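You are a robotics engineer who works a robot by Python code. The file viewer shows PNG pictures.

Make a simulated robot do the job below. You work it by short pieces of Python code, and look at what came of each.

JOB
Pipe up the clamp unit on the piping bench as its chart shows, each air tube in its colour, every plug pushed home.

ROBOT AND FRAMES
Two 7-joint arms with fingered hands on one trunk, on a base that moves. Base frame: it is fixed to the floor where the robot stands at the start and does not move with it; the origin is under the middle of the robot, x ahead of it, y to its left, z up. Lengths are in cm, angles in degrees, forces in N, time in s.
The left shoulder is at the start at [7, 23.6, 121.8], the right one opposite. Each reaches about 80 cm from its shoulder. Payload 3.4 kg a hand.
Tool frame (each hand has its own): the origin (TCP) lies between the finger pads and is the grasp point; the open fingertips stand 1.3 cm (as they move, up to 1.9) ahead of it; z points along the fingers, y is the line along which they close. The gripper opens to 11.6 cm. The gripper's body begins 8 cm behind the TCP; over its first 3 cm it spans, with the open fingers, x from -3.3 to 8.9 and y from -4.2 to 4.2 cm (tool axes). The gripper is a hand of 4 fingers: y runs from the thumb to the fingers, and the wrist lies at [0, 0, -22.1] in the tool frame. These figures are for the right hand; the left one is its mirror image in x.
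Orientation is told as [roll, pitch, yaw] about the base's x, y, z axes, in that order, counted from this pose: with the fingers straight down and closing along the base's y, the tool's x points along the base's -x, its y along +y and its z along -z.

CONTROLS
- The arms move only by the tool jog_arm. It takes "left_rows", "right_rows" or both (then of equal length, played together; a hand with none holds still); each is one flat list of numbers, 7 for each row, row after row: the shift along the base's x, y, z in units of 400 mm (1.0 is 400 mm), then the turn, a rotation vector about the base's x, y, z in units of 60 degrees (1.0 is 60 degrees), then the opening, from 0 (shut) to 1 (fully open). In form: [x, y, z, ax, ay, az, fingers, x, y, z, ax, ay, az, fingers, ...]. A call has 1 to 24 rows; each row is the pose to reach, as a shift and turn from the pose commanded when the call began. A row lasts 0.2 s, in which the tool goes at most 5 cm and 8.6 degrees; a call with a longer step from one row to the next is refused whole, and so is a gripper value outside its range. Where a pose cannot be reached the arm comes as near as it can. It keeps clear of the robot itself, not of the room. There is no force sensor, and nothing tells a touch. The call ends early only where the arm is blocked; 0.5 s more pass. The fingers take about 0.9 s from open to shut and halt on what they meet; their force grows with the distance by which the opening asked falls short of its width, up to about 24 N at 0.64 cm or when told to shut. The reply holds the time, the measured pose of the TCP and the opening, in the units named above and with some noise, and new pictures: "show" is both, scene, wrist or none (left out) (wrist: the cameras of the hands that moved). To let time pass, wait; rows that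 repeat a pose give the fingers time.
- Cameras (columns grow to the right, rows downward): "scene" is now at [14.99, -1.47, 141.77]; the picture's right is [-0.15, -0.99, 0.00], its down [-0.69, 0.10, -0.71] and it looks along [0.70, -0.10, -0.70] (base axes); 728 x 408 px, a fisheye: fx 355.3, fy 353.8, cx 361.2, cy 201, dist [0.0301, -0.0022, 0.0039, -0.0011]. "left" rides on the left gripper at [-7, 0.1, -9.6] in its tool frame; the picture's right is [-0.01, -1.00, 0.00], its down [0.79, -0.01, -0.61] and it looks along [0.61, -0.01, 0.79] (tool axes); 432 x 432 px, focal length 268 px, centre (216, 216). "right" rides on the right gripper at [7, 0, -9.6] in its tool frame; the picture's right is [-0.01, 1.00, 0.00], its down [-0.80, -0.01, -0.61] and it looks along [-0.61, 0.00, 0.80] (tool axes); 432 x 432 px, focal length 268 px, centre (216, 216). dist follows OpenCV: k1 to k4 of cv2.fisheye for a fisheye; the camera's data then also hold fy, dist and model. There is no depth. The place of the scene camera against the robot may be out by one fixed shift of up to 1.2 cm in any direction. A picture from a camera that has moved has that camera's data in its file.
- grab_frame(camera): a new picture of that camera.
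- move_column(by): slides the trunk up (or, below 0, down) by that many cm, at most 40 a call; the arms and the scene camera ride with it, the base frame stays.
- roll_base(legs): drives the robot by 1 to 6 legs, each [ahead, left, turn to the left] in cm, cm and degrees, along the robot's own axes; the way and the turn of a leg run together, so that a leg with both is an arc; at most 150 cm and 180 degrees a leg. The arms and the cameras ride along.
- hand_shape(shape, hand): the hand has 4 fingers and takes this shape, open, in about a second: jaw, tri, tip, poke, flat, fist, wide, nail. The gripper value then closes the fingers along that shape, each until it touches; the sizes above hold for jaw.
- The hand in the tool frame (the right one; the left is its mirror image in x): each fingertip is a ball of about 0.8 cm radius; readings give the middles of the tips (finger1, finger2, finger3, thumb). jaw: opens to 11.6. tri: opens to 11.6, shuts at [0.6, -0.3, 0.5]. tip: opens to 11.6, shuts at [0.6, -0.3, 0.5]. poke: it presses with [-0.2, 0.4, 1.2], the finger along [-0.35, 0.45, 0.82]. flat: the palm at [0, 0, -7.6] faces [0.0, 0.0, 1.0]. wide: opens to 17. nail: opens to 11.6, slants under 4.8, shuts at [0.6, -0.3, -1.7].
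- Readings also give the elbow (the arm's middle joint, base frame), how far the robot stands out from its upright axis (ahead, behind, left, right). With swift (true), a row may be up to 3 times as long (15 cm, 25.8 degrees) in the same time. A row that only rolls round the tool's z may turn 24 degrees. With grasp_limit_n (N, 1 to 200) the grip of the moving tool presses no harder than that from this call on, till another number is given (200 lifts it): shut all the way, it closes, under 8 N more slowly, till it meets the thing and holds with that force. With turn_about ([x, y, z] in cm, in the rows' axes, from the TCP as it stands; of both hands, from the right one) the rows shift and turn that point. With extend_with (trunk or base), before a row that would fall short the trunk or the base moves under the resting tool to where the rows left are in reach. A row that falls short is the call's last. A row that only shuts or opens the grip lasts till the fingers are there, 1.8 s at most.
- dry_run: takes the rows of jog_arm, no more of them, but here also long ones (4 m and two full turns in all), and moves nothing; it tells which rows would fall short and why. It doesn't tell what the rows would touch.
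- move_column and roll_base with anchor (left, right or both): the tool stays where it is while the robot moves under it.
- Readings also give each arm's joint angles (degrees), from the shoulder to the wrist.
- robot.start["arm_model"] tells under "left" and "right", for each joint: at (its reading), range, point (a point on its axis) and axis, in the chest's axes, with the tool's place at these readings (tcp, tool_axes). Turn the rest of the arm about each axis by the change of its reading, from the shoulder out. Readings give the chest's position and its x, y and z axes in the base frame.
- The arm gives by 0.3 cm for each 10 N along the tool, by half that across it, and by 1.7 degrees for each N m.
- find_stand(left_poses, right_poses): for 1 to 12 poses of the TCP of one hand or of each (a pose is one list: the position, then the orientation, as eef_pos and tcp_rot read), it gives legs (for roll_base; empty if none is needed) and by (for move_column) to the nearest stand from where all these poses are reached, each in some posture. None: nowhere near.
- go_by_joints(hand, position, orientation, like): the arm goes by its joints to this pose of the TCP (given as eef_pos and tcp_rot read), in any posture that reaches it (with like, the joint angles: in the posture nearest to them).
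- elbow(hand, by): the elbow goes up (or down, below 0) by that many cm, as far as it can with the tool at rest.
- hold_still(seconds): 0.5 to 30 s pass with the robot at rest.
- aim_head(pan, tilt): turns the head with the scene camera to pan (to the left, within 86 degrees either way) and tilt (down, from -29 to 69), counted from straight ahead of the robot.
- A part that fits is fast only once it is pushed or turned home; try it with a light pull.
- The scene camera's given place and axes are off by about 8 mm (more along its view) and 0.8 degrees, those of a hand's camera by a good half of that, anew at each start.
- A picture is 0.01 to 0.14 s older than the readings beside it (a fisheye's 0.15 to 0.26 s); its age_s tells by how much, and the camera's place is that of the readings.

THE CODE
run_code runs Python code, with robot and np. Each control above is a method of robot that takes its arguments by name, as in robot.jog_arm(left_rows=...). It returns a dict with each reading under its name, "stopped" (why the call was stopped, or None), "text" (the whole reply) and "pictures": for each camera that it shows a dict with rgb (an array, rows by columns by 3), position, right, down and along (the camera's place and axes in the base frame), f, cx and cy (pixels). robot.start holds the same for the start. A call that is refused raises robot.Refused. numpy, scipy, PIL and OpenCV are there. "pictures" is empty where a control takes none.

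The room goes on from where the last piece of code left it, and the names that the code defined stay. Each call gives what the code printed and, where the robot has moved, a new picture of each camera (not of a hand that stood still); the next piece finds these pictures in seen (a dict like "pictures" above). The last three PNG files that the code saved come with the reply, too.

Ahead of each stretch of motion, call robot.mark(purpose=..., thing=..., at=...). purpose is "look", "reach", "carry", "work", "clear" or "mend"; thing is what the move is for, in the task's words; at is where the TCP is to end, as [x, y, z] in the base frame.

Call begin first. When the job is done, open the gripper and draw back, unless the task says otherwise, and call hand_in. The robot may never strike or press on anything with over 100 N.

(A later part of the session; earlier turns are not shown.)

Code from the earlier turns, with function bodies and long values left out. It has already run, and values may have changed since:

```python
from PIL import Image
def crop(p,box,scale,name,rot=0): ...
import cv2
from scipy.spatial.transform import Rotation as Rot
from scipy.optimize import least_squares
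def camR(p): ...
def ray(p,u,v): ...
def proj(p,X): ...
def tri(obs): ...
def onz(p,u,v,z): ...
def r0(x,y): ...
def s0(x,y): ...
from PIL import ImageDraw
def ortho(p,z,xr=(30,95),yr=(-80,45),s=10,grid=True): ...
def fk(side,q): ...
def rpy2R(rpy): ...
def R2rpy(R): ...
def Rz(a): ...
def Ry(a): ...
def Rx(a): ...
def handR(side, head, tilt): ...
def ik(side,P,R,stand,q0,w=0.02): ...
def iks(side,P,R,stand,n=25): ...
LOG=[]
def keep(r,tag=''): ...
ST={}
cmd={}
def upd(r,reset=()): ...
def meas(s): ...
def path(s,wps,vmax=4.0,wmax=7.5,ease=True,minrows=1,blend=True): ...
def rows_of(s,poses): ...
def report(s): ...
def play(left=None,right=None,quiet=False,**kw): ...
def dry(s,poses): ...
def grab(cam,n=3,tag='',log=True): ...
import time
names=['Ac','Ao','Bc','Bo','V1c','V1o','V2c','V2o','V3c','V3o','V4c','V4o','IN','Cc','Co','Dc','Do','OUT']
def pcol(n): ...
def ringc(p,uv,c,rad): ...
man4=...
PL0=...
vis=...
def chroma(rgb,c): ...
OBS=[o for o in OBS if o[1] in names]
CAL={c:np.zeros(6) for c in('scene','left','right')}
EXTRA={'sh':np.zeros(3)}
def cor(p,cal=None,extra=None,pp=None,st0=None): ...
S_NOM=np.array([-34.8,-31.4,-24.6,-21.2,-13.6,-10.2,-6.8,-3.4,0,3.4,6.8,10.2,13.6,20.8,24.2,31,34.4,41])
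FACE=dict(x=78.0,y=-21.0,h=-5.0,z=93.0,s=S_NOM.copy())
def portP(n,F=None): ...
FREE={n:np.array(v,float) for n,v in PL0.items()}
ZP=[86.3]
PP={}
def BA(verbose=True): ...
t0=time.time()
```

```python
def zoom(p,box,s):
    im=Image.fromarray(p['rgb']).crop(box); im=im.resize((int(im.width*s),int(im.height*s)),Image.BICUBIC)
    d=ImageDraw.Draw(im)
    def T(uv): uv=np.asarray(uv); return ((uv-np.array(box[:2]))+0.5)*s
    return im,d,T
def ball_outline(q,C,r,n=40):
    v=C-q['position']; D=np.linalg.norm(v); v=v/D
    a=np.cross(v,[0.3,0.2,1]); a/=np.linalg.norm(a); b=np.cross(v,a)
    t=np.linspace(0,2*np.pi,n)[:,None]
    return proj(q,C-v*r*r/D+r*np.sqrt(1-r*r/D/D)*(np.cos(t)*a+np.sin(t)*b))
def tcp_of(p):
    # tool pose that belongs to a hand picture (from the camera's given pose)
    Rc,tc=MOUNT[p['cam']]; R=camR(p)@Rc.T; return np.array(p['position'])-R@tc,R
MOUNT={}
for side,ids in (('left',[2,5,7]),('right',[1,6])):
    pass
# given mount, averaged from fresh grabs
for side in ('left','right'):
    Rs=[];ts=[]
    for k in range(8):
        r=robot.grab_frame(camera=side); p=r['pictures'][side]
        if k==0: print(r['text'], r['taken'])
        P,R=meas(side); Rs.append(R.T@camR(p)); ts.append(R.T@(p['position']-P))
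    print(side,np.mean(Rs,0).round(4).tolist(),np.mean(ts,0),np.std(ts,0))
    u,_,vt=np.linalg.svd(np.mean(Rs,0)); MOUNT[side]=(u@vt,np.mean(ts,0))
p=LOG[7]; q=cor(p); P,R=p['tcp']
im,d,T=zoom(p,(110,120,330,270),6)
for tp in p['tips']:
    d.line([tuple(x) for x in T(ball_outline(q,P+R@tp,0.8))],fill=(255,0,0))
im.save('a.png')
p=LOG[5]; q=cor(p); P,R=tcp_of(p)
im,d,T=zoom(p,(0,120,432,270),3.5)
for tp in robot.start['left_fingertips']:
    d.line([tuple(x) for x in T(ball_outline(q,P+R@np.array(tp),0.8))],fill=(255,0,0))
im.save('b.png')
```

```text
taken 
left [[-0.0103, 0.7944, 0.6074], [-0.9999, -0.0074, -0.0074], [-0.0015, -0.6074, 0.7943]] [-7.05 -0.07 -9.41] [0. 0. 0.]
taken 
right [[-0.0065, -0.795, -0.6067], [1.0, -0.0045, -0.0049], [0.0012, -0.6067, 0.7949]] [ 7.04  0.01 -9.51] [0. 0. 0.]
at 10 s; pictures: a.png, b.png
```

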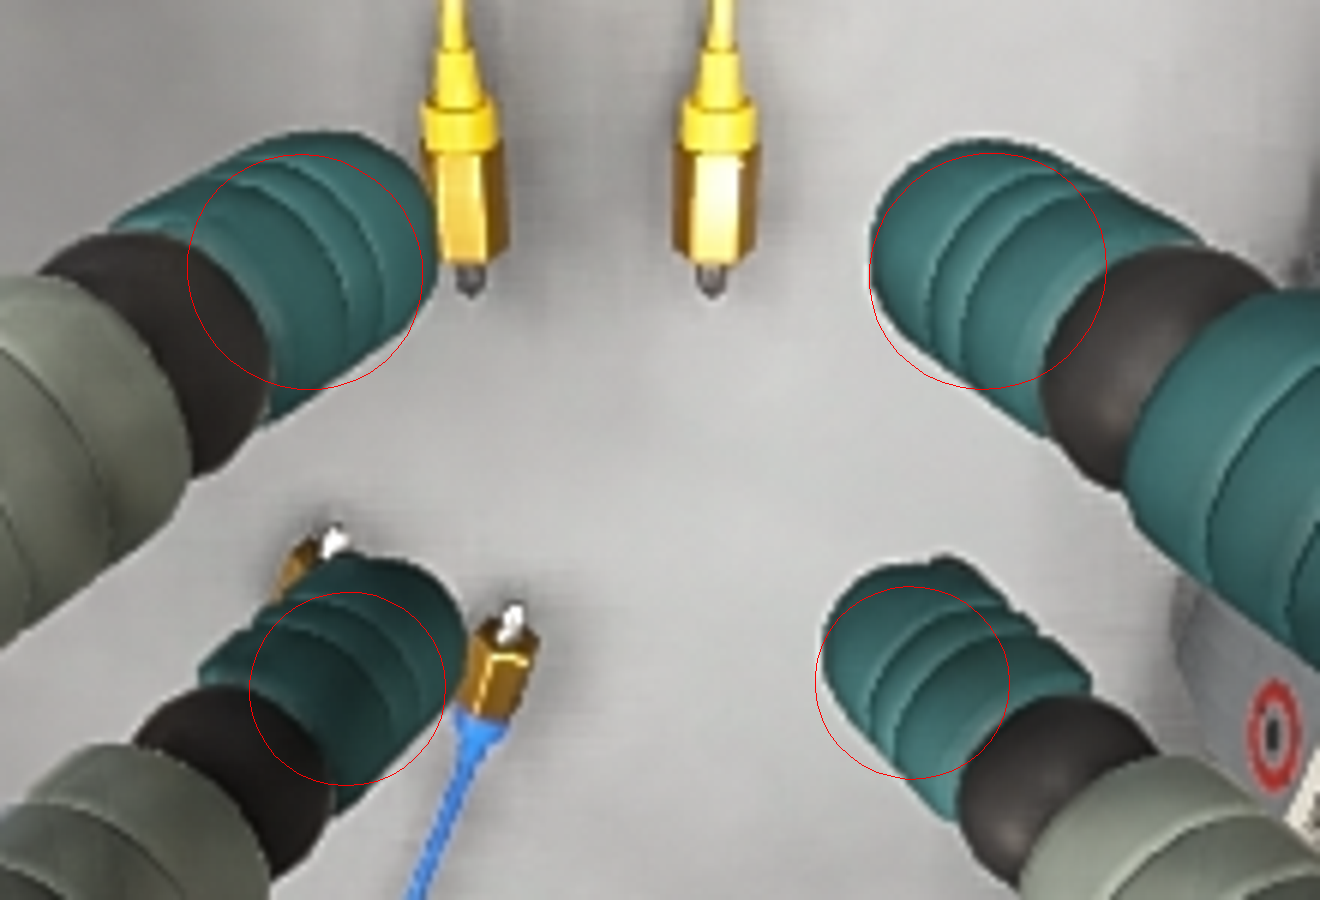

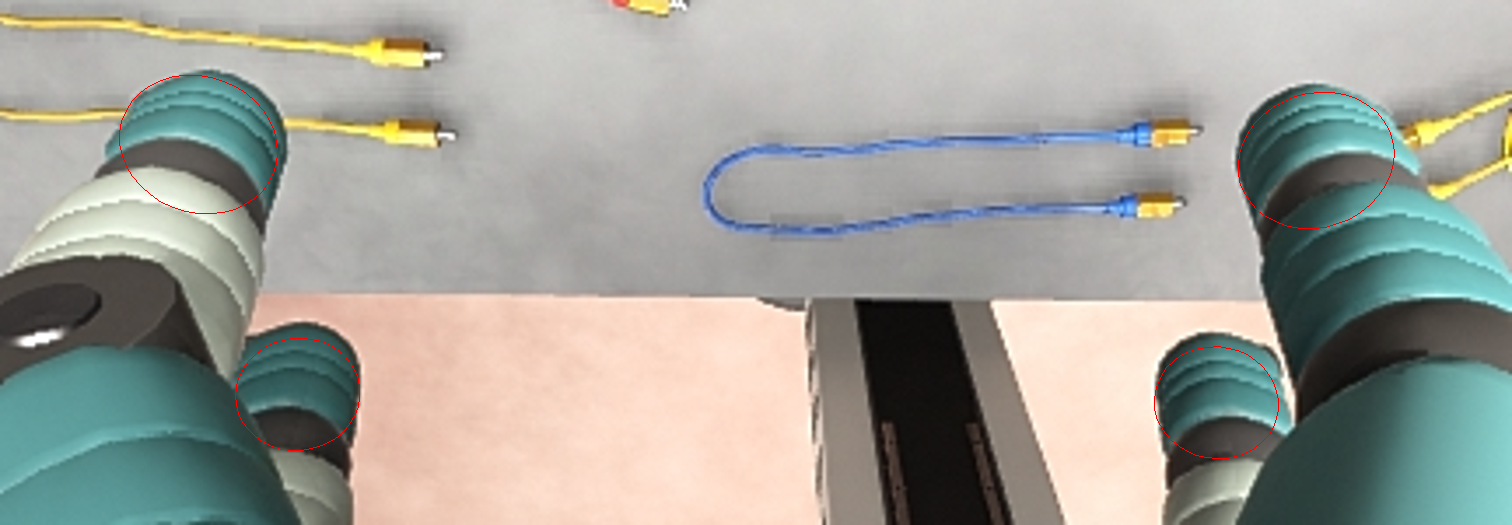

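```python
# given mounts from pictures taken at rest
def mount_from(p,P,rpy):
    R=rpy2R(rpy); return R.T@camR(p), R.T@(p['position']-np.array(P))
a=[mount_from(LOG[2],[50.45,17.78,123.22],[0,0.1,0.2]),mount_from(LOG[5],[65.68,-9.35,123.3],[0,0,-5])]
b=[mount_from(LOG[1],[33.41,-23.86,122.19],[0,0,0.1]),mount_from(LOG[6],[45.07,-49.37,122.21],[0.1,0.1,-4.9])]
MS={'left':a,'right':b}
def setmount():
    for s,l in MS.items():
        u,_,vt=np.linalg.svd(np.mean([x[0] for x in l],0)); MOUNT[s]=(u@vt,np.mean([x[1] for x in l],0))
setmount(); print(MOUNT)
from scipy.ndimage import map_coordinates
def tip_edges(p,tips):
    q=cor(p); P,R=tcp_of(p); f=p['rgb'].astype(float)
    teal=(0.5*(f[...,1]+f[...,2])-f[...,0])/(f.sum(-1)/3+20)
    lum=f.mean(-1); out=[]
    for tp in tips:
        C=P+R@np.array(tp); c=proj(q,C); rr=0.8*p['f']/np.linalg.norm(C-q['position'])
        sgn=1 if c[0]<216 else -1
        for ang in np.arange(-5,95,10):
            dv=np.array([sgn*np.cos(np.radians(ang)),-np.sin(np.radians(ang))])
            ts=np.arange(rr*0.7,rr*1.5,0.1); pts=c+ts[:,None]*dv
            v=map_coordinates(lum,[pts[:,1],pts[:,0]],order=1); g=np.gradient(np.convolve(v,np.ones(7)/7,'same'))[8:-8]
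            k=np.argmax(g)+8; out.append((tuple(tp),pts[k]))
    return out
TIPS={5:tip_edges(LOG[5],robot.start['left_fingertips']),2:tip_edges(LOG[2],robot.start['left_fingertips']),7:tip_edges(LOG[7],LOG[7]['tips']),6:tip_edges(LOG[6],robot.start['right_fingertips']),1:tip_edges(LOG[1],robot.start['right_fingertips'])}
def tipres(cal,i,r):
    p=LOG[i]; q=cor(p,cal[p['cam']]); P,R=tcp_of(p); out=[]
    tp=np.array([t[0] for t in TIPS[i]]); uv=np.array([t[1] for t in TIPS[i]])
    d=np.c_[(uv-216)/p['f'],np.ones(len(uv))]@camR(q).T; d/=np.linalg.norm(d,axis=1)[:,None]
    v=P+tp@R.T-q['position']
    return np.linalg.norm(np.cross(v,d),axis=1)-r
for i in TIPS: print(i,tipres(CAL,i,0.8).reshape(4,-1))
```

```text
{'left': (array([[-0.01,  0.79,  0.61],
       [-1.  , -0.01, -0.01],
       [ 0.  , -0.61,  0.79]]), array([-7.01,  0.03, -9.63])), 'right': (array([[-0.01, -0.8 , -0.61],
       [ 1.  , -0.01, -0.01],
       [ 0.  , -0.61,  0.8 ]]), array([ 6.94,  0.05, -9.56]))}
5 [[-0.08 -0.11 -0.1  -0.09 -0.09 -0.09 -0.08 -0.09 -0.08 -0.08]
 [-0.17 -0.17 -0.15 -0.15 -0.1  -0.08 -0.06 -0.01  0.01  0.03]
 [ 0.06  0.06  0.05  0.09  0.08  0.07  0.07  0.07  0.07  0.04]
 [ 0.07  0.06  0.06  0.06  0.04  0.03  0.02  0.02 -0.02 -0.01]]
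2 [[-0.09 -0.07 -0.1  -0.09 -0.09 -0.09 -0.09 -0.09 -0.08 -0.08]
 [-0.17 -0.18 -0.16 -0.15 -0.1  -0.08 -0.05 -0.01  0.01  0.03]
 [ 0.06  0.06  0.05  0.09  0.08  0.07  0.09  0.07  0.07  0.04]
 [ 0.07  0.06  0.06  0.06  0.03  0.03  0.02  0.02 -0.02 -0.01]]
7 [[-0.04 -0.03 -0.    0.04  0.13  0.22  0.05  0.04  0.06  0.04]
 [ 0.14  0.23  0.32  0.08  0.11  0.13  0.15  0.16  0.15  0.13]
 [ 0.05  0.06  0.08  0.08  0.08  0.08  0.09  0.07  0.06  0.03]
 [ 0.1   0.1   0.09  0.1   0.08  0.08  0.05  0.03  0.01 -0.01]]
6 [[-0.2   0.04  0.09 -0.01 -0.32  0.13  0.06 -0.02 -0.11 -0.19]
 [-0.2   0.03 -0.13  0.06 -0.05 -0.13  0.19  0.18  0.08  0.01]
 [ 0.1   0.04  0.01  0.02 -0.15 -0.1   0.2   0.14  0.09  0.23]
 [-0.01 -0.04 -0.05 -0.04  0.01  0.09  0.19 -0.11 -0.05 -0.09]]
1 [[-0.01  0.04  0.09 -0.01 -0.1   0.13  0.06 -0.02 -0.11 -0.19]
 [-0.2   0.03 -0.1  -0.29 -0.03 -0.13  0.19  0.18  0.08  0.01]
 [-0.19 -0.2  -0.22 -0.17 -0.15 -0.11 -0.08 -0.06 -0.02  0.02]
 [-0.24 -0.23 -0.24 -0.24 -0.25 -0.25  0.06 -0.23 -0.22 -0.18]]
at 10 s; pictures: none, as the robot has not moved
```

```python
def tip_edges(p,tips):
    q=cor(p); P,R=tcp_of(p); f=p['rgb'].astype(float)
    tl=(0.5*(f[...,1]+f[...,2])-f[...,0])/(f.sum(-1)/3+20); lum=f.mean(-1); out=[]
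    for tp in tips:
        C=P+R@np.array(tp); c=proj(q,C); rr=0.8*p['f']/np.linalg.norm(C-q['position'])
        sgn=1 if c[0]<216 else -1
        for ang in np.arange(-5,85,10):
            dv=np.array([sgn*np.cos(np.radians(ang)),-np.sin(np.radians(ang))])
            ts=np.arange(rr*0.6,rr*1.8,0.1); pts=c+ts[:,None]*dv
            t=map_coordinates(tl,[pts[:,1],pts[:,0]],order=1)
            k0=np.argmax(t<0.08)
            v=map_coordinates(lum,[pts[:,1],pts[:,0]],order=1); g=np.gradient(np.convolve(v,np.ones(7)/7,'same'))
            lo=max(k0-30,8); hi=min(k0+15,len(g)-8)
            if hi<=lo: continue
            k=lo+np.argmax(g[lo:hi])
            if g[k]>1.2: out.append((tuple(tp),pts[k]))
    return out
TIPS={5:tip_edges(LOG[5],robot.start['left_fingertips']),7:tip_edges(LOG[7],LOG[7]['tips']),6:tip_edges(LOG[6],robot.start['right_fingertips']),1:tip_edges(LOG[1],robot.start['right_fingertips'])}
for i in TIPS: print(i,tipres(CAL,i,0.8))
EXTRA['priors']=[lambda cal,F,zp: np.concatenate([tipres(cal,i,0.83)/0.12 for i in TIPS])]
import inspect
SPR=dict(v=[4,5,6,7,8,9,10,11],c=[0,2,13,15])
def BA(verbose=True):
    pics=sorted({o[0] for o in OBS}); fn=sorted({o[1] for o in OBS if o[1] not in names})
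    x0=np.r_[CAL['scene'],CAL['left'],CAL['right'],EXTRA['sh'],EXTRA.get('st0',np.zeros(3)),FACE['x'],FACE['h'],FACE['z'],FACE['s'],ZP[0],np.ravel([FREE[n] for n in fn]),np.ravel([PP.get(i,np.zeros(6)) for i in pics])]
    byp={i:[o for o in OBS if o[0]==i] for i in pics}
    def unpack(x):
        cal=dict(scene=x[0:6],left=x[6:12],right=x[12:18]); sh=x[18:21]; st=x[21:24]
        F=dict(x=x[24],y=FACE['y'],h=x[25],z=x[26],s=x[27:45]); zp=x[45]
        fr=dict(zip(fn,x[46:46+2*len(fn)].reshape(-1,2))); pp=dict(zip(pics,x[46+2*len(fn):].reshape(-1,6)))
        return cal,sh,st,F,zp,fr,pp
    def res(x,detail=False):
        cal,sh,st,F,zp,fr,pp=unpack(x); out=[]; det=[]
        PT={n:portP(n,F) for n in names}; PT.update({n:np.r_[v,zp] for n,v in fr.items()})
        for i in pics:
            p=LOG[i]; q=cor(p,cal[p['cam']],sh,pp[i],st if i<4 else None)
            o=byp[i]; e=proj(q,np.array([PT[a[1]] for a in o]))-np.array([a[2:4] for a in o])
            out.append((e/np.array([a[4] for a in o])[:,None]).ravel()); det.append((i,o,e))
            out.append(pp[i]/np.array([.04]*3+[.06]*3))
        if detail: return det
        out+=[cal['scene']/np.array([.5,.5,.8,.6,.6,.6]),cal['left']/np.array([.3,.3,.45,.35,.35,.35]),cal['right']/np.array([.3,.3,.45,.35,.35,.35]),sh/0.6,st/np.array([.1,.1,.1])]
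        d=np.diff(F['s'])
        for k in SPR.values(): out.append((d[k]-d[k].mean())/0.01)
        for fn_ in EXTRA.get('priors',[]): out.append(np.atleast_1d(fn_(cal,F,zp)))
        return np.concatenate(out)
    s=least_squares(res,x0,loss='soft_l1',f_scale=1.5,x_scale=1.0,max_nfev=40)
    cal,sh,st,F,zp,fr,pp=unpack(s.x)
    CAL.update(cal); EXTRA['sh']=sh; EXTRA['st0']=st; FACE.update(F); ZP[0]=zp; FREE.update(fr); PP.update(pp)
    sd=np.sqrt(np.diag(np.linalg.pinv(s.jac.T@s.jac)))
    if verbose:
        for k,c in enumerate(('scene','left','right')): print(c,CAL[c],'+-',sd[6*k:6*k+6])
        print('sh',sh,'st0',st); print('face x,h,z',s.x[24:27],'+-',sd[24:27],'zp',round(zp,2),'+-',round(sd[45],2)); print('s',FACE['s'],'+-',sd[35].round(2))
        for i,o,e in res(s.x,True)[-10:]:
            print(i,LOG[i]['cam'],len(o),'rms',np.sqrt((e**2).mean()).round(2),'pp',pp[i],[(a[1],b.round(1)) for a,b in zip(o,e) if np.abs(b).max()>3*a[4]])
BA()
for i in TIPS: print(i,tipres(CAL,i,0.8))
```

```text
5 [-0.08 -0.1  -0.1  -0.09 -0.09 -0.09 -0.08 -0.09 -0.08 -0.17 -0.17 -0.15 -0.15 -0.1  -0.08 -0.05 -0.01  0.    0.06  0.06  0.04  0.08  0.07  0.07  0.07  0.07
  0.07  0.08  0.06  0.06  0.06  0.04  0.03  0.02  0.02 -0.02]
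7 [-0.03 -0.03 -0.01  0.03  0.02  0.04  0.04  0.04  0.06  0.    0.04  0.06  0.08  0.11  0.13  0.15  0.16  0.15  0.05  0.06  0.08  0.08  0.08  0.08  0.09  0.07
  0.06  0.1   0.1   0.09  0.1   0.08  0.08  0.05  0.03  0.02]
6 [ 0.3   0.22  0.13  0.06 -0.02 -0.11  0.37  0.33  0.27  0.18  0.08 -0.15 -0.1 ]
1 [ 0.3   0.22  0.13  0.07 -0.02 -0.11  0.35  0.37  0.33  0.27  0.19  0.08 -0.2  -0.19 -0.22 -0.17 -0.15 -0.12 -0.09 -0.07 -0.01 -0.24 -0.23 -0.24 -0.24 -0.25
 -0.25 -0.24 -0.23 -0.22]
scene [-0.06 -0.83 -1.35 -0.05 -0.53  0.04] +- [0.39 0.29 0.29 0.22 0.13 0.1 ]
left [-0.13  0.14 -0.06 -0.31  0.09  0.12] +- [0.04 0.04 0.06 0.13 0.13 0.13]
right [ 0.21 -0.03 -0.11  0.28 -0.07  0.16] +- [0.06 0.04 0.08 0.11 0.12 0.12]
sh [ 0.23  0.21 -0.59] st0 [ 0.05  0.01 -0.03]
face x,h,z [81.23 -4.87 90.89] +- [0.09 0.15 0.13] zp 86.66 +- 0.13
s [-37.06 -33.06 -26.1  -22.1  -14.5  -10.91  -7.31  -3.72  -0.12   3.47   7.07  10.66  14.26  21.87  25.87  32.88  36.89  45.42] +- 0.06
0 scene 25 rms 0.22 pp [ 0.    0.   -0.    0.01 -0.02 -0.02] []
1 right 18 rms 0.26 pp [ 0.02 -0.   -0.03  0.01  0.03 -0.01] []
3 scene 16 rms 0.12 pp [-0.01 -0.   -0.   -0.02  0.04  0.  ] []
4 scene 28 rms 0.34 pp [ 0.01 -0.    0.    0.01 -0.02  0.01] []
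5 left 9 rms 0.29 pp [ 0.01  0.01  0.    0.   -0.   -0.  ] []
6 right 11 rms 0.3 pp [-0.01 -0.02  0.01 -0.03 -0.01  0.  ] []
7 left 8 rms 0.22 pp [-0.02  0.01  0.02 -0.    0.01 -0.01] []
5 [-0.01 -0.03 -0.04 -0.02 -0.04 -0.04 -0.04 -0.06 -0.06 -0.11 -0.11 -0.09 -0.09 -0.05 -0.03 -0.02  0.02  0.02  0.04  0.03  0.02  0.05  0.05  0.04  0.05  0.05
  0.06  0.06  0.03  0.04  0.03  0.01  0.   -0.01 -0.01 -0.05]
7 [ 0.03  0.03  0.05  0.08  0.07  0.07  0.07  0.06  0.07  0.06  0.1   0.12  0.13  0.16  0.17  0.18  0.18  0.16  0.01  0.02  0.03  0.04  0.04  0.04  0.07  0.04
  0.04  0.05  0.05  0.04  0.05  0.04  0.03  0.01 -0.01 -0.01]
6 [ 0.01 -0.01 -0.04 -0.05 -0.07 -0.09  0.12  0.14  0.15  0.12  0.09  0.05  0.09]
1 [ 0.01 -0.01 -0.04 -0.04 -0.06 -0.09 -0.01  0.12  0.15  0.15  0.13  0.09  0.03  0.03  0.01  0.04  0.05  0.07  0.07  0.07  0.09 -0.02  0.01 -0.    0.   -0.02
 -0.03 -0.04 -0.04 -0.05]
at 10 s; pictures: none, as the robot has not moved
```

```python
DIM=dict(rb=0.76,lb=2.05,rc=0.66,lc=0.7,r1=0.43,r2=0.3,lk=1.0,rn=0.27,ln=0.95)
# plug frame: origin = middle of the brass front face, x = toward the nose
def plug_parts(D=None,roll=0):
    D=D or DIM
    def ring(x,r,n=20,a0=0):
        a=np.radians(a0)+np.arange(n)*2*np.pi/n; return np.c_[np.full(n,x),r*np.cos(a),r*np.sin(a)]
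    b=-D['lb']; c=b-D['lc']; k=c-D['lk']
    return dict(nose=np.r_[ring(0,D['rn']),ring(D['ln']-0.2,D['rn']),ring(D['ln'],D['rn']*0.5)],
        brass=np.r_[ring(0,D['rb'],6,roll),ring(b,D['rb'],6,roll)],collar=np.r_[ring(b,D['rc']),ring(c,D['rc'])],
        cone=np.r_[ring(c,D['r1']),ring(k,D['r2'])],tube=np.r_[ring(k,0.2),ring(k-1.2,0.2)])
def plugR(h,pitch=0): return Rz(h)@Ry(-pitch)   # pitch>0: nose up
def hulls(q,O,R,roll=0,D=None):
    return {k:cv2.convexHull(proj(q,O+v@R.T).astype(np.float32))[:,0] for k,v in plug_parts(D,roll).items()}
def sdist(h,X,Y):
    # signed distance (inside>0) to a convex polygon, approx
    c=h.mean(0); e=np.roll(h,-1,0)-h; n=np.c_[-e[:,1],e[:,0]]; L=np.linalg.norm(n,axis=1); ok=L>1e-6; n=n[ok]/L[ok,None]; h=h[ok]
    n*=np.sign(((c-h)*n).sum(1))[:,None]
    return np.min((X[...,None]-h[:,0])*n[:,0]+(Y[...,None]-h[:,1])*n[:,1],-1)
def segs(p,col):
    f=p['rgb'].astype(float); R_,G_,B_=f[...,0],f[...,1],f[...,2]
    br=np.clip(((np.minimum(R_,G_)-B_)/(np.minimum(R_,G_)+B_+25)-0.06)/0.28,0,1)
    if col=='b': cl=np.clip(((B_-R_)/(B_+R_+25)-0.04)/0.25,0,1)*(B_>G_+6)
    elif col=='r': cl=np.clip(((R_-G_)/(R_+G_+25)-0.12)/0.2,0,1)*(br<0.5)
    else: cl=br
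    teal=((G_-R_)/(G_+R_+25)>0.06)&(B_<G_+10)
    w=1-cv2.dilate(teal.astype(np.uint8),np.ones((3,3),np.uint8)).astype(float)
    w[(f.min(-1)>175)&(R_>238)&(G_>232)]=0
    return br,cl,w
def fitplug(p,col,make,x0,prior=None,sig=(2.0,0.6),dims=False,extra_mask=None):
    """make(x)->(O,R,roll); silhouettes of brass and collar against the colour keys"""
    q=cor(p); br,cl,w=segs(p,col); x=np.array(x0,float)
    if extra_mask is not None: w=w*extra_mask
    for sg in sig:
        O,R,ro=make(x)[:3]; H=hulls(q,O,R,ro); A=np.concatenate(list(H.values()))
        mg=2.5*sg+2; lo=np.maximum(np.floor(A.min(0)-mg),0).astype(int); hi=np.minimum(np.ceil(A.max(0)+mg),np.array(p['rgb'].shape[1::-1])-1).astype(int)
        Y,X=np.mgrid[lo[1]:hi[1]+1,lo[0]:hi[0]+1].astype(float); sl=(slice(lo[1],hi[1]+1),slice(lo[0],hi[0]+1))
        near=np.max([sdist(H[k],X,Y) for k in('brass','collar','cone')],0)>-mg
        bl=lambda a: cv2.GaussianBlur(a*w,(0,0),sg)/np.maximum(cv2.GaussianBlur(w,(0,0),sg),1e-3) if sg>0.7 else a
        b_=bl(br)[sl][near]; c_=bl(cl)[sl][near]; w_=w[sl][near]; X=X[near]; Y=Y[near]
        def res(x):
            m=make(x); H=hulls(q,m[0],m[1],m[2],m[3] if len(m)>3 else None)
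            S=lambda d: 1/(1+np.exp(-np.clip(d*1.7/sg,-30,30)))
            db=sdist(H['brass'],X,Y); dc=np.max([sdist(H[k],X,Y) for k in('collar','cone','tube')],0)
            if col=='y': r=(S(np.maximum(db,dc))-b_)*w_
            else:
                behind=(m[1][:,0]@(m[0]-m[1][:,0]*DIM['lb']-q['position']))>0
                mb=S(np.minimum(db,-dc)) if behind else S(db); mc=S(dc) if behind else S(np.minimum(dc,-db))
                r=np.r_[(mb-b_)*w_,(mc-c_)*w_]
            return np.r_[r/0.5,prior(x) if prior else []]
        s=least_squares(res,x,loss='soft_l1',diff_step=None,x_scale=1.0,jac=lambda x:np.array([(res(x+e*2e-3)-res(x-e*2e-3))/4e-3 for e in np.eye(len(x))]).T,max_nfev=30); x=s.x
    return x,np.sqrt(np.mean(s.fun**2))*0.5,np.sqrt(np.diag(np.linalg.pinv(s.jac.T@s.jac)))
def showplug(p,items,name,s=7,pad=14,ports=(),box=None):
    q=cor(p); Hs=[hulls(q,*it) for it in items]
    if box is None:
        A=np.concatenate([np.concatenate(list(H.values())) for H in Hs]+[proj(q,portP(n))[None] for n in ports])
        lo=np.maximum(A.min(0)-pad,0).astype(int); hi=np.minimum(A.max(0)+pad,p['rgb'].shape[1::-1]).astype(int); box=(*lo,*hi)
    s=min(s,900/max(box[2]-box[0],box[3]-box[1]))
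    im,d,T=zoom(p,box,s); raw=im.copy()
    for H in Hs:
        for k,h in H.items():
            if k!='tube': d.line([tuple(x) for x in T(np.r_[h,h[:1]])],fill=(255,0,255) if k!='nose' else (0,255,0))
    for n in ports:
        C=portP(n); Rf=Rz(FACE['h']); t=np.linspace(0,2*np.pi,40)
        for rr in (0.3,1.1): d.line([tuple(x) for x in T(proj(q,C+np.c_[0*t,rr*np.cos(t),rr*np.sin(t)]@Rf.T))],fill=(255,0,0))
    out=Image.new('RGB',(im.width*2+6,im.height)); out.paste(raw,(0,0)); out.paste(im,(im.width+6,0)); out.save(name)
def fit_table(p,col,xy,h,z=None,**kw):
    z=ZP[0] if z is None else z
    mk=lambda x:(np.array([x[0],x[1],z]),plugR(x[2]*10),0)
    x,e,sd=fitplug(p,col,mk,[xy[0],xy[1],h/10],**kw); return np.array([x[0],x[1],z]),x[2]*10,e
p=LOG[7]; q=cor(p); its=[]
for uv in [(110+713/6,120+258/6),(110+470/6,120+258/6)]:
    X=onz(q,*uv,ZP[0]); O,h,e=fit_table(p,'y',X,-92); print(X,O,h,e); its.append((O,plugR(h),0))
showplug(p,its,'a.png',s=9)
p=LOG[5]; its=[]
for n,h0 in [('B2a',-110),('B2b',-135),('Ra',-100),('Rb',-100)]:
    X=np.r_[FREE[n],0]+plugR(h0)[:,0]; O,h,e=fit_table(p,'b' if n[0]=='B' else 'r',X,h0); print(n,X,O,h,e); its.append((O,plugR(h),0))
showplug(p,its,'b.png')
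```

```text
[ 69.73 -27.33  86.66] [ 69.69 -27.05  86.66] -90.95662893814827 0.20241959025963308
[ 65.41 -27.23  86.66] [ 65.25 -26.98  86.66] -93.32587759056081 0.12374664538216108
B2a [71.08  3.18  0.  ] [70.91  3.16 86.66] -116.53144303260582 0.1789325694896425
B2b [67.36  6.54  0.  ] [67.21  6.64 86.66] -143.58986818290393 0.1489112042428057
Ra [62.2 -5.4  0. ] [62.06 -5.5  86.66] -105.54903518238545 0.1327752388275674
Rb [57.95 -4.25  0.  ] [57.83 -4.33 86.66] -106.06018208265257 0.12941302199123636
at 10 s; pictures: a.png, b.png
```

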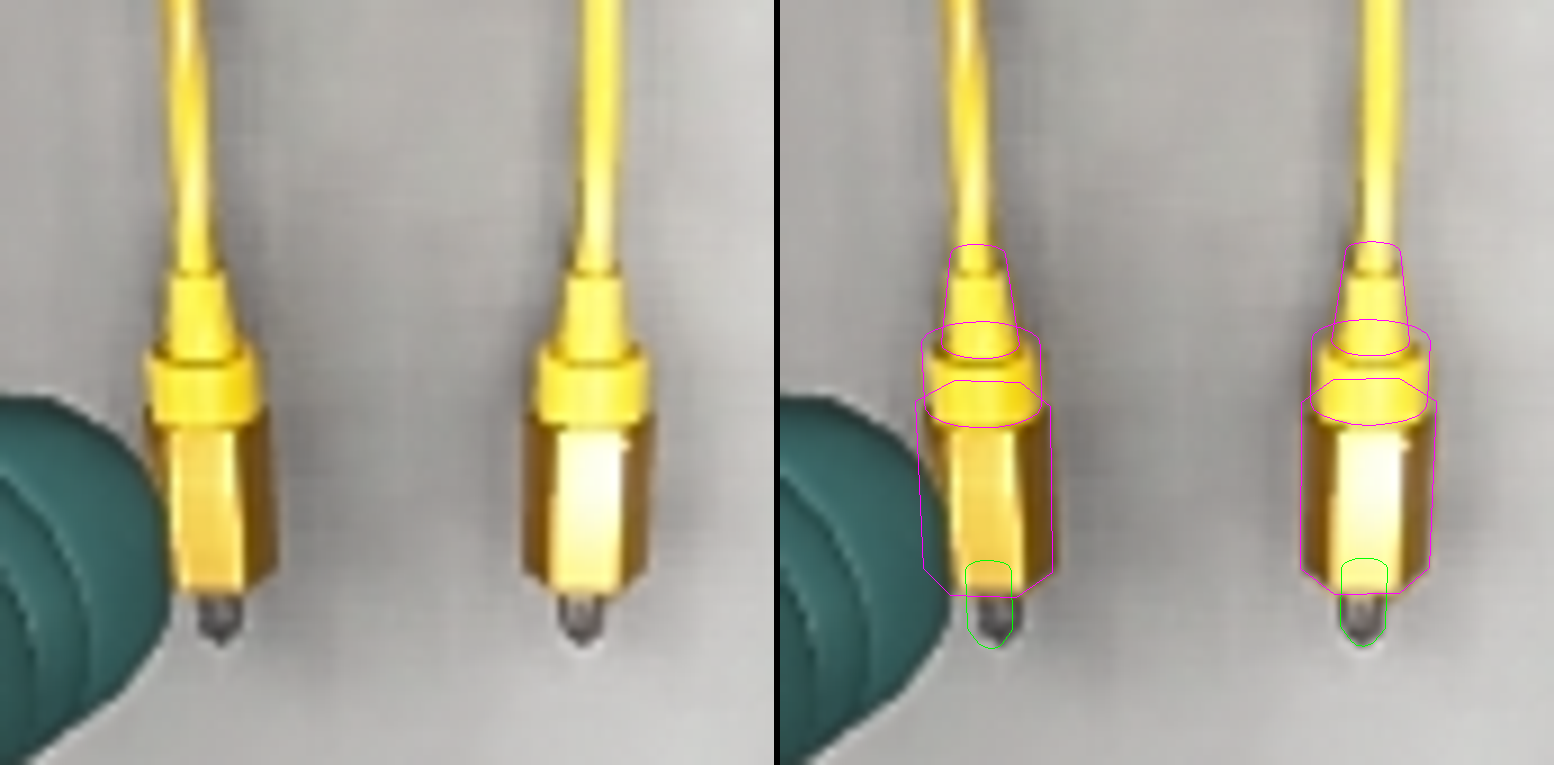

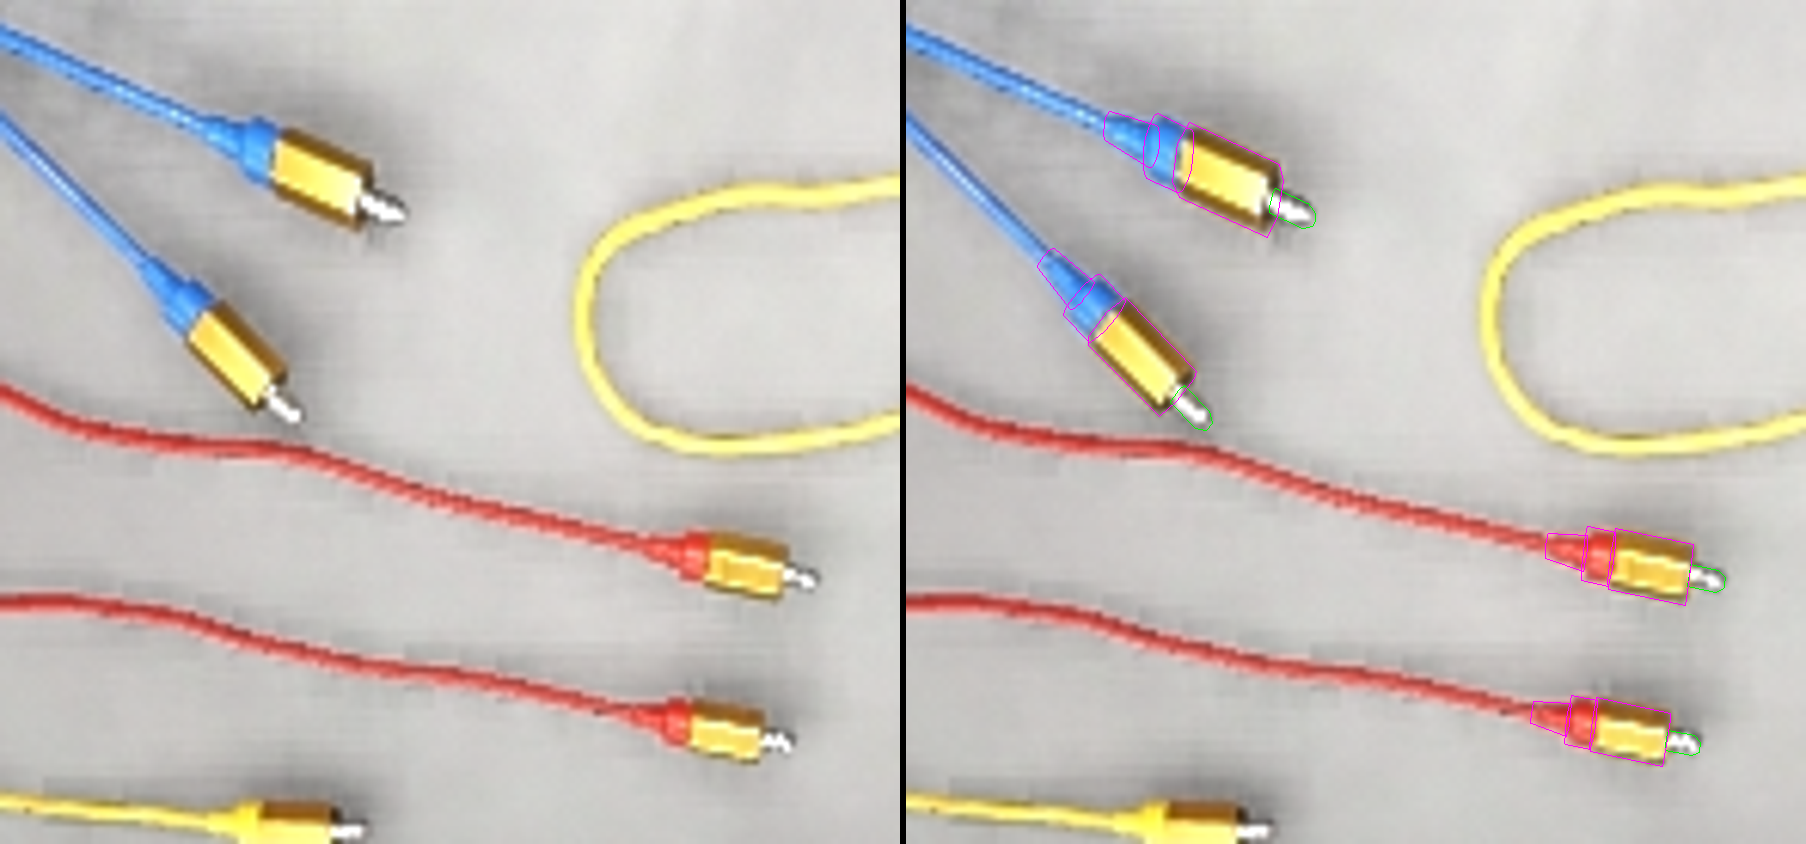

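```python
DIM.update(rb=0.75,lb=2.0,rc=0.62,lc=0.6,r1=0.42,r2=0.3,lk=0.9,rn=0.26,ln=0.9)
p=LOG[7]; O,h,e=fit_table(p,'y',(69.69,-27.05),-91); print(O,h,e)
PIN={'left':np.array([1.9,0.0,0.5]),'right':np.array([-1.9,0.0,0.5])}
GB=1.35   # pinch this far behind the brass front
ZG=87.32
def pickpose(side,O,h,z=None):
    R=handR(side,h,0); G=O-plugR(h)[:,0]*GB; P=G-R@PIN[side]; P[2]=ZG if z is None else z
    return P,R
def settle_grab(side,tag,n=2):
    p=grab(side,n,tag); p['tcp']=tcp_of(p); return p
P,R=pickpose('left',O,h)
robot.mark(purpose="reach", thing="yellow air tube plug", at=[float(x) for x in P])
pl=path('left',[(P+[0,0,3.5],R,0.225)],vmax=3.5)
r=play(left=pl)
p=settle_grab('left','Y1a near'); print(p['tcp'][0]-cmd['left']['P'],ST['left_fingertips'])
O2,h2,e=fit_table(p,'y',O,h); print(O2,h2,e)
showplug(p,[(O2,plugR(h2),0)],'a.png')
```

```text
[ 69.7  -26.99  86.66] -90.76340380302648 0.17981002128747825
left t=11.6 P=[ 69.41 -23.71  90.82] dP=[-0.33  0.03  0.  ] dR=[ 0.    0.   -0.24] open=2.61 q=[92.9, 6.8, -113.7, 59.8, -75.3, 71.5, 54.1]
[-0.24 -0.   -0.02] [[-1.89, 2.06, 0.53], [1.94, 2.02, 0.47], [1.88, -2.09, 0.38], [-1.94, -2.07, 0.35]]
[ 69.61 -27.05  86.66] -91.74893074082803 0.16189590667121853
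at 12 s; pictures: scene, left, a.png
```

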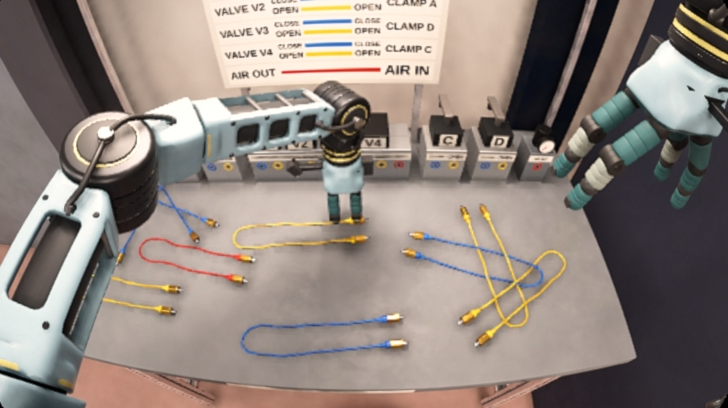

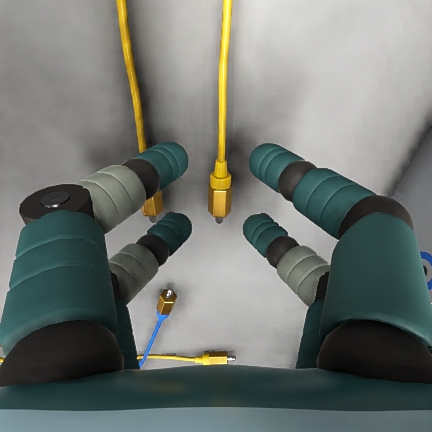

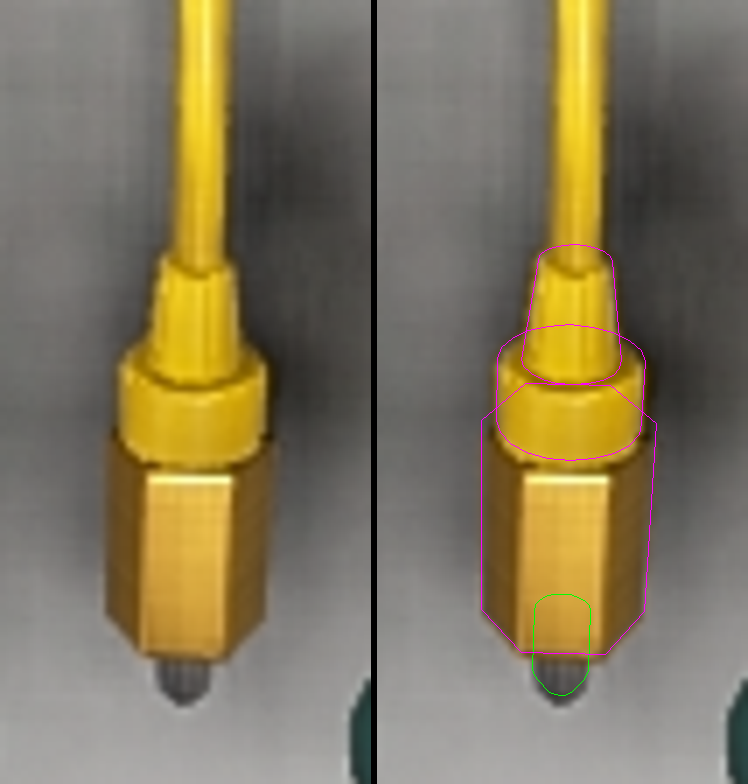

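```python
q=cor(p); H=hulls(q,O2,plugR(h2),0); A=np.concatenate(list(H.values())); lo=np.maximum(A.min(0)-14,0).astype(int); print(lo)
def px(x,y): return lo[0]+x/7-0.5, lo[1]+y/7-0.5
Rp=plugR(h2)
for nm,(x,y),dz in [('top front L',(141,658),.65),('top front R',(229,659),.65),('top rear L',(147,476),.65),('top rear R',(233,477),.65),('side front L',(106,612),0),('side front R',(266,616),0),('side rear L',(106,438),0),('side rear R',(276,442),0),
   ('collar top front',(193,462),.62),('collar top rear',(194,388),.62),('cone top rear',(200,272),.3),('nose',(182,706),0.1)]:
    X=onz(q,*px(x,y),ZP[0]+dz); print(nm,(X-O2)@Rp)
```

```text
[193 123]
top front L [ 0.06 -0.41  0.65]
top front R [0.05 0.38 0.65]
top rear L [-1.86 -0.38  0.65]
top rear R [-1.86  0.33  0.65]
side front L [ 0.03 -0.73  0.  ]
side front R [0.05 0.74 0.  ]
side rear L [-1.83 -0.74  0.  ]
side rear R [-1.82  0.73  0.  ]
collar top front [-1.99 -0.    0.62]
collar top rear [-2.68 -0.02  0.62]
cone top rear [-3.55  0.01  0.3 ]
nose [ 1.05 -0.01  0.1 ]
at 12 s; pictures: none, as the robot has not moved
```

```python
DIM.update(rb=0.745,lb=1.97,rc=0.63,lc=0.75,r1=0.42,r2=0.3,lk=0.87,rn=0.26,ln=1.0); GB=1.3
O2,h2,e=fit_table(p,'y',O2,h2); print(O2,h2,e)
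def offs(side,p=None):
    P,R=tcp_of(p) if p is not None else meas(side)
    return P-cmd[side]['P'], R@cmd[side]['R'].T
def comp(P,R,of): return P-of[0], of[1].T@R
of=offs('left',p)
P,R=comp(*pickpose('left',O2,h2),of)
pl=path('left',[(P,R,None)],vmax=1.6)
r=play(left=pl)
print('tips',ST['left_fingertips'])
p=settle_grab('left','Y1a down'); print(p['tcp'][0],pickpose('left',O2,h2)[0])
O3,h3,e=fit_table(p,'y',O2,h2); print(O3,h3,e)
showplug(p,[(O3,plugR(h3),0)],'a.png',pad=40)
```

```text
[ 69.61 -27.09  86.66] -91.8217942765846 0.1556332149043648
left t=12.9 P=[ 69.85 -23.96  87.36] dP=[-0.1  -0.07  0.02] dR=[0.16 0.12 0.22] open=2.62 q=[88.2, 3.9, -114.6, 53.7, -76.2, 69.3, 51.2]
tips [[-1.89, 2.06, 0.53], [1.94, 2.02, 0.47], [1.88, -2.09, 0.38], [-1.91, -2.09, 0.51]]
[ 69.85 -23.94  87.4 ] [ 69.71 -23.89  87.32]
[ 69.56 -27.06  86.66] -91.27965574328243 0.1649941231726673
at 13 s; pictures: scene, left, a.png
```

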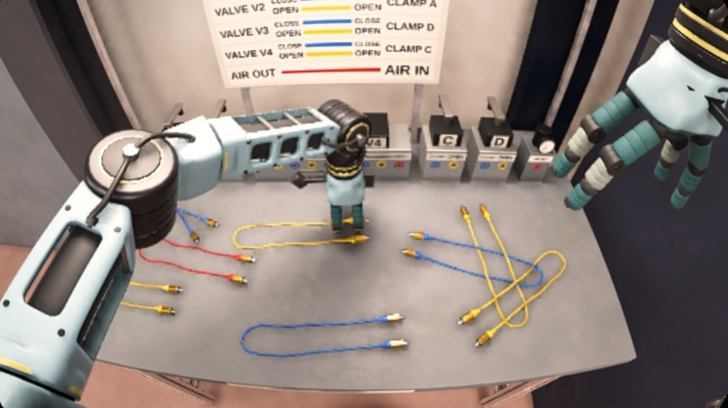

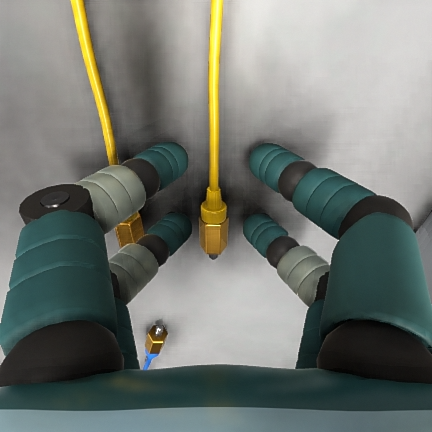

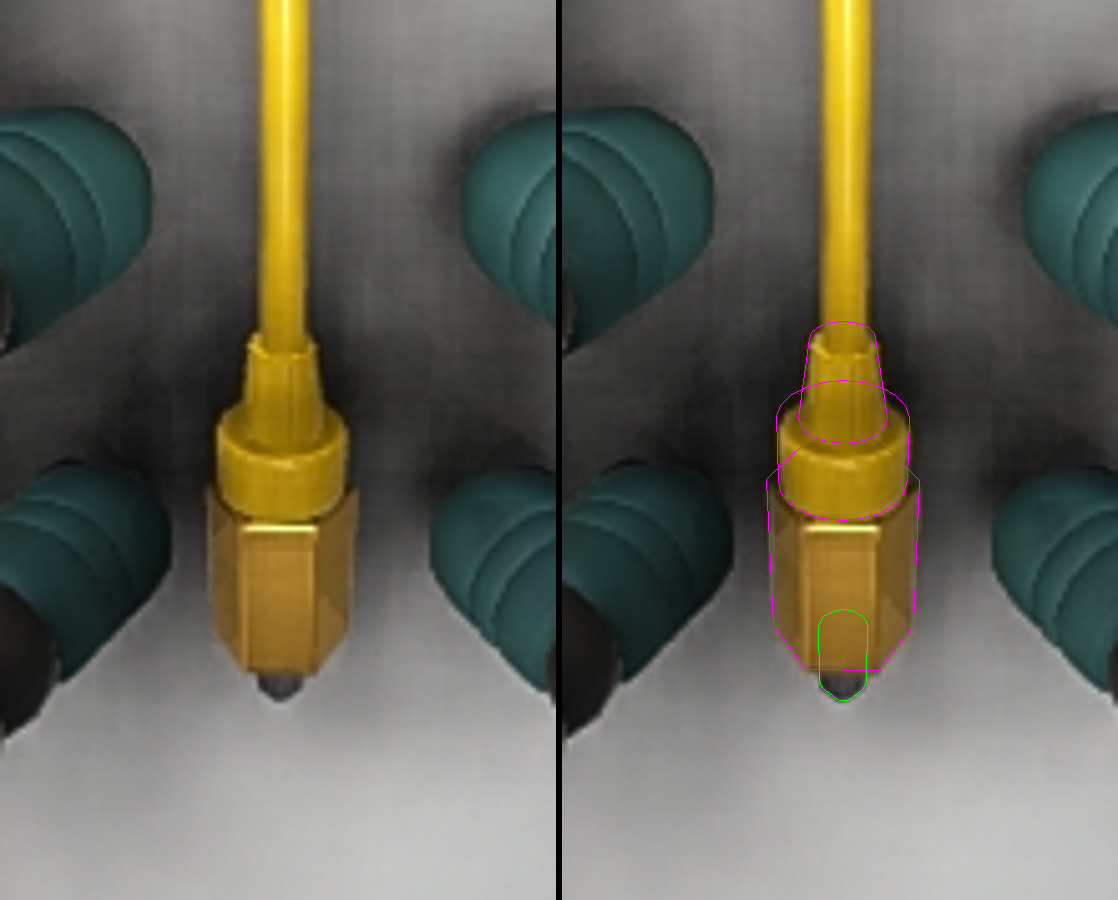

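```python
ZG=87.25
of=offs('left',p)
P,R=comp(*pickpose('left',O3,h3),of)
r=play(left=[(P,R,0.2),(P,R,0.0),(P,R,0.0)])
print('tips',ST['left_fingertips'])
p=settle_grab('left','Y1a gripped'); print(p['tcp'][0])
def fit_hand(p,col,x0=None,zs=0.1,ps=10,rollfree=True):
    side=p['cam']; P,R=tcp_of(p); sg=1 if side=='left' else -1
    B=R@np.array([[sg,0,0],[0,-sg,0],[0,0,-1.]]).T     # columns: forward, left, up
    C=P+R@PIN[side]
    def mk(x):
        Rp=B@plugR(x[3]*10,x[4]*10); return C+B@np.array([0,x[1],x[2]])+Rp[:,0]*x[0],Rp,x[5]*30
    best=None
    for ro in ((0,1) if x0 is None else (x0[5],)):
        xx=[GB,0,-0.1,0,0,ro] if x0 is None else x0
        x,e,sd=fitplug(p,col,mk,xx,prior=lambda x:[(x[2]+0.05)/zs,x[4]*10/ps])
        if best is None or e<best[1]: best=(x,e,sd)
    x,e,sd=best; O,Rp,ro=mk(x)
    print('in hand: ahead %.2f left %.2f up %.2f yaw %.1f pitch %.1f roll %.0f  err %.3f'%(x[0],x[1],x[2],x[3]*10,x[4]*10,ro,e),'sd',sd[:5])
    return dict(x=x,O=O,R=Rp,roll=ro,Ot=R.T@(O-P),Rt=R.T@Rp)
ih=fit_hand(p,'y'); showplug(p,[(ih['O'],ih['R'],ih['roll'])],'a.png',pad=40)
```

```text
left t=14.2 P=[ 69.48 -23.89  87.25] dP=[-0.25 -0.08  0.07] dR=[-0.21 -0.07 -0.06] open=1.55 q=[88.4, 5.0, -114.8, 56.0, -76.8, 68.0, 52.4]
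tips [[-1.86, 0.28, -0.14], [1.86, 1.11, 0.36], [1.87, -1.34, 0.25], [-1.94, -0.83, 0.14]]
[ 69.61 -23.93  87.1 ]
in hand: ahead 0.85 left 0.02 up 0.33 yaw -1.3 pitch -9.1 roll -4  err 0.122 sd [0.07 0.01 0.06 0.02 0.11]
at 15 s; pictures: scene, left, a.png
```

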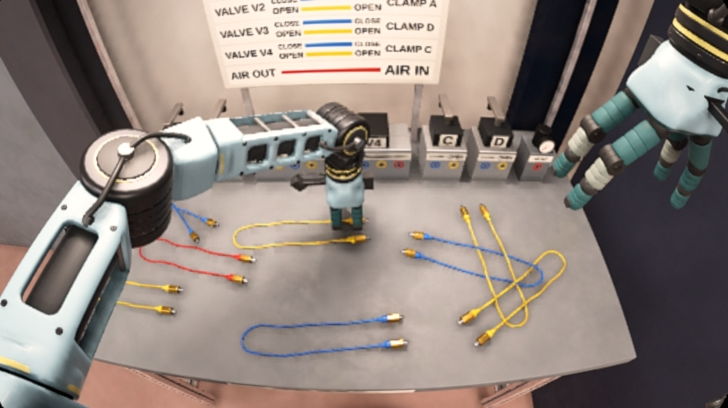

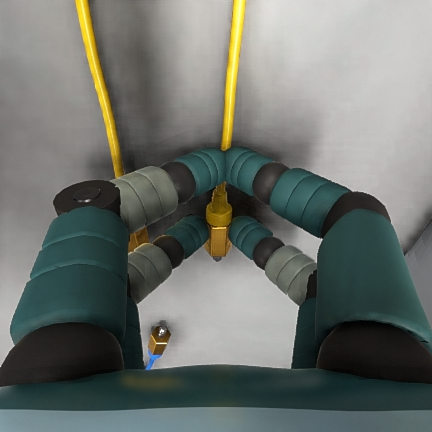

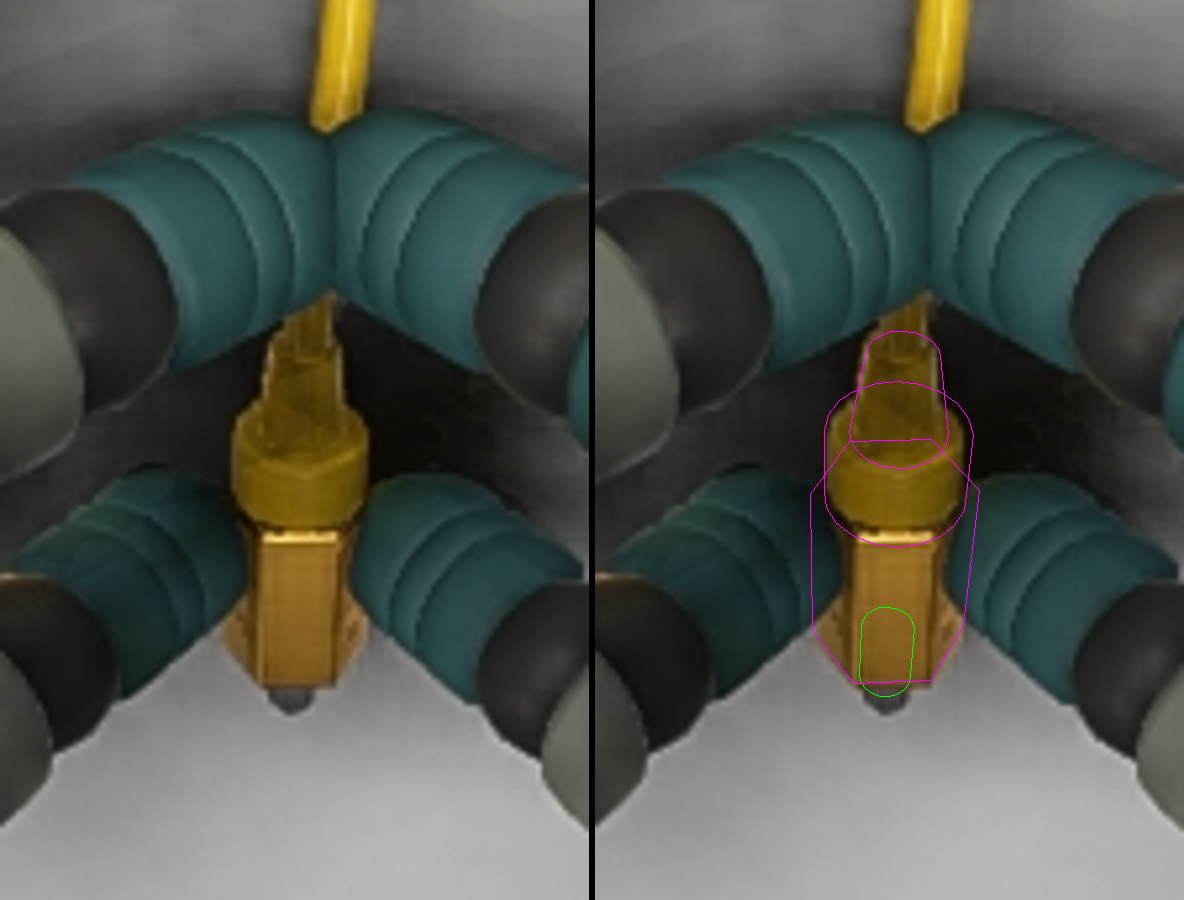

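```python
tgt=portP('Bo'); print(tgt)
robot.mark(purpose="carry", thing="yellow air tube plug to clamp B OPEN", at=[float(x) for x in tgt-[3.2,-0.3,-0.6]])
P,R=cmd['left']['P'],cmd['left']['R']
r=play(left=[(P+[0,0,z],R,0.0) for z in (0.6,1.6,3.0,4.5,5.5)])
print('tips',ST['left_fingertips'])
p=settle_grab('left','Y1a lifted'); print(p['tcp'][0])
ih=fit_hand(p,'y'); showplug(p,[(ih['O'],ih['R'],ih['roll'])],'a.png',pad=40)
ps=grab('scene',3,'Y1a lifted'); crop(ps,(215,170,400,270),7,'s.png')
```

```text
[83.1   1.02 90.89]
left t=17.3 P=[ 69.46 -23.93  92.74] dP=[-0.27 -0.12  0.06] dR=[-0.21 -0.07  0.04] open=1.34 q=[94.7, 7.9, -112.4, 61.5, -75.1, 72.9, 54.2]
tips [[-1.84, 0.31, 0.02], [1.86, 1.11, 0.36], [1.9, -1.12, 0.29], [-1.94, -0.83, 0.14]]
[ 69.6  -23.7   92.74]
in hand: ahead 1.88 left 0.02 up -0.90 yaw -1.6 pitch -2.2 roll 52  err 0.130 sd [0.09 0.01 0.12 0.03 0.15]
at 21 s; pictures: scene, left, a.png, s.png
```

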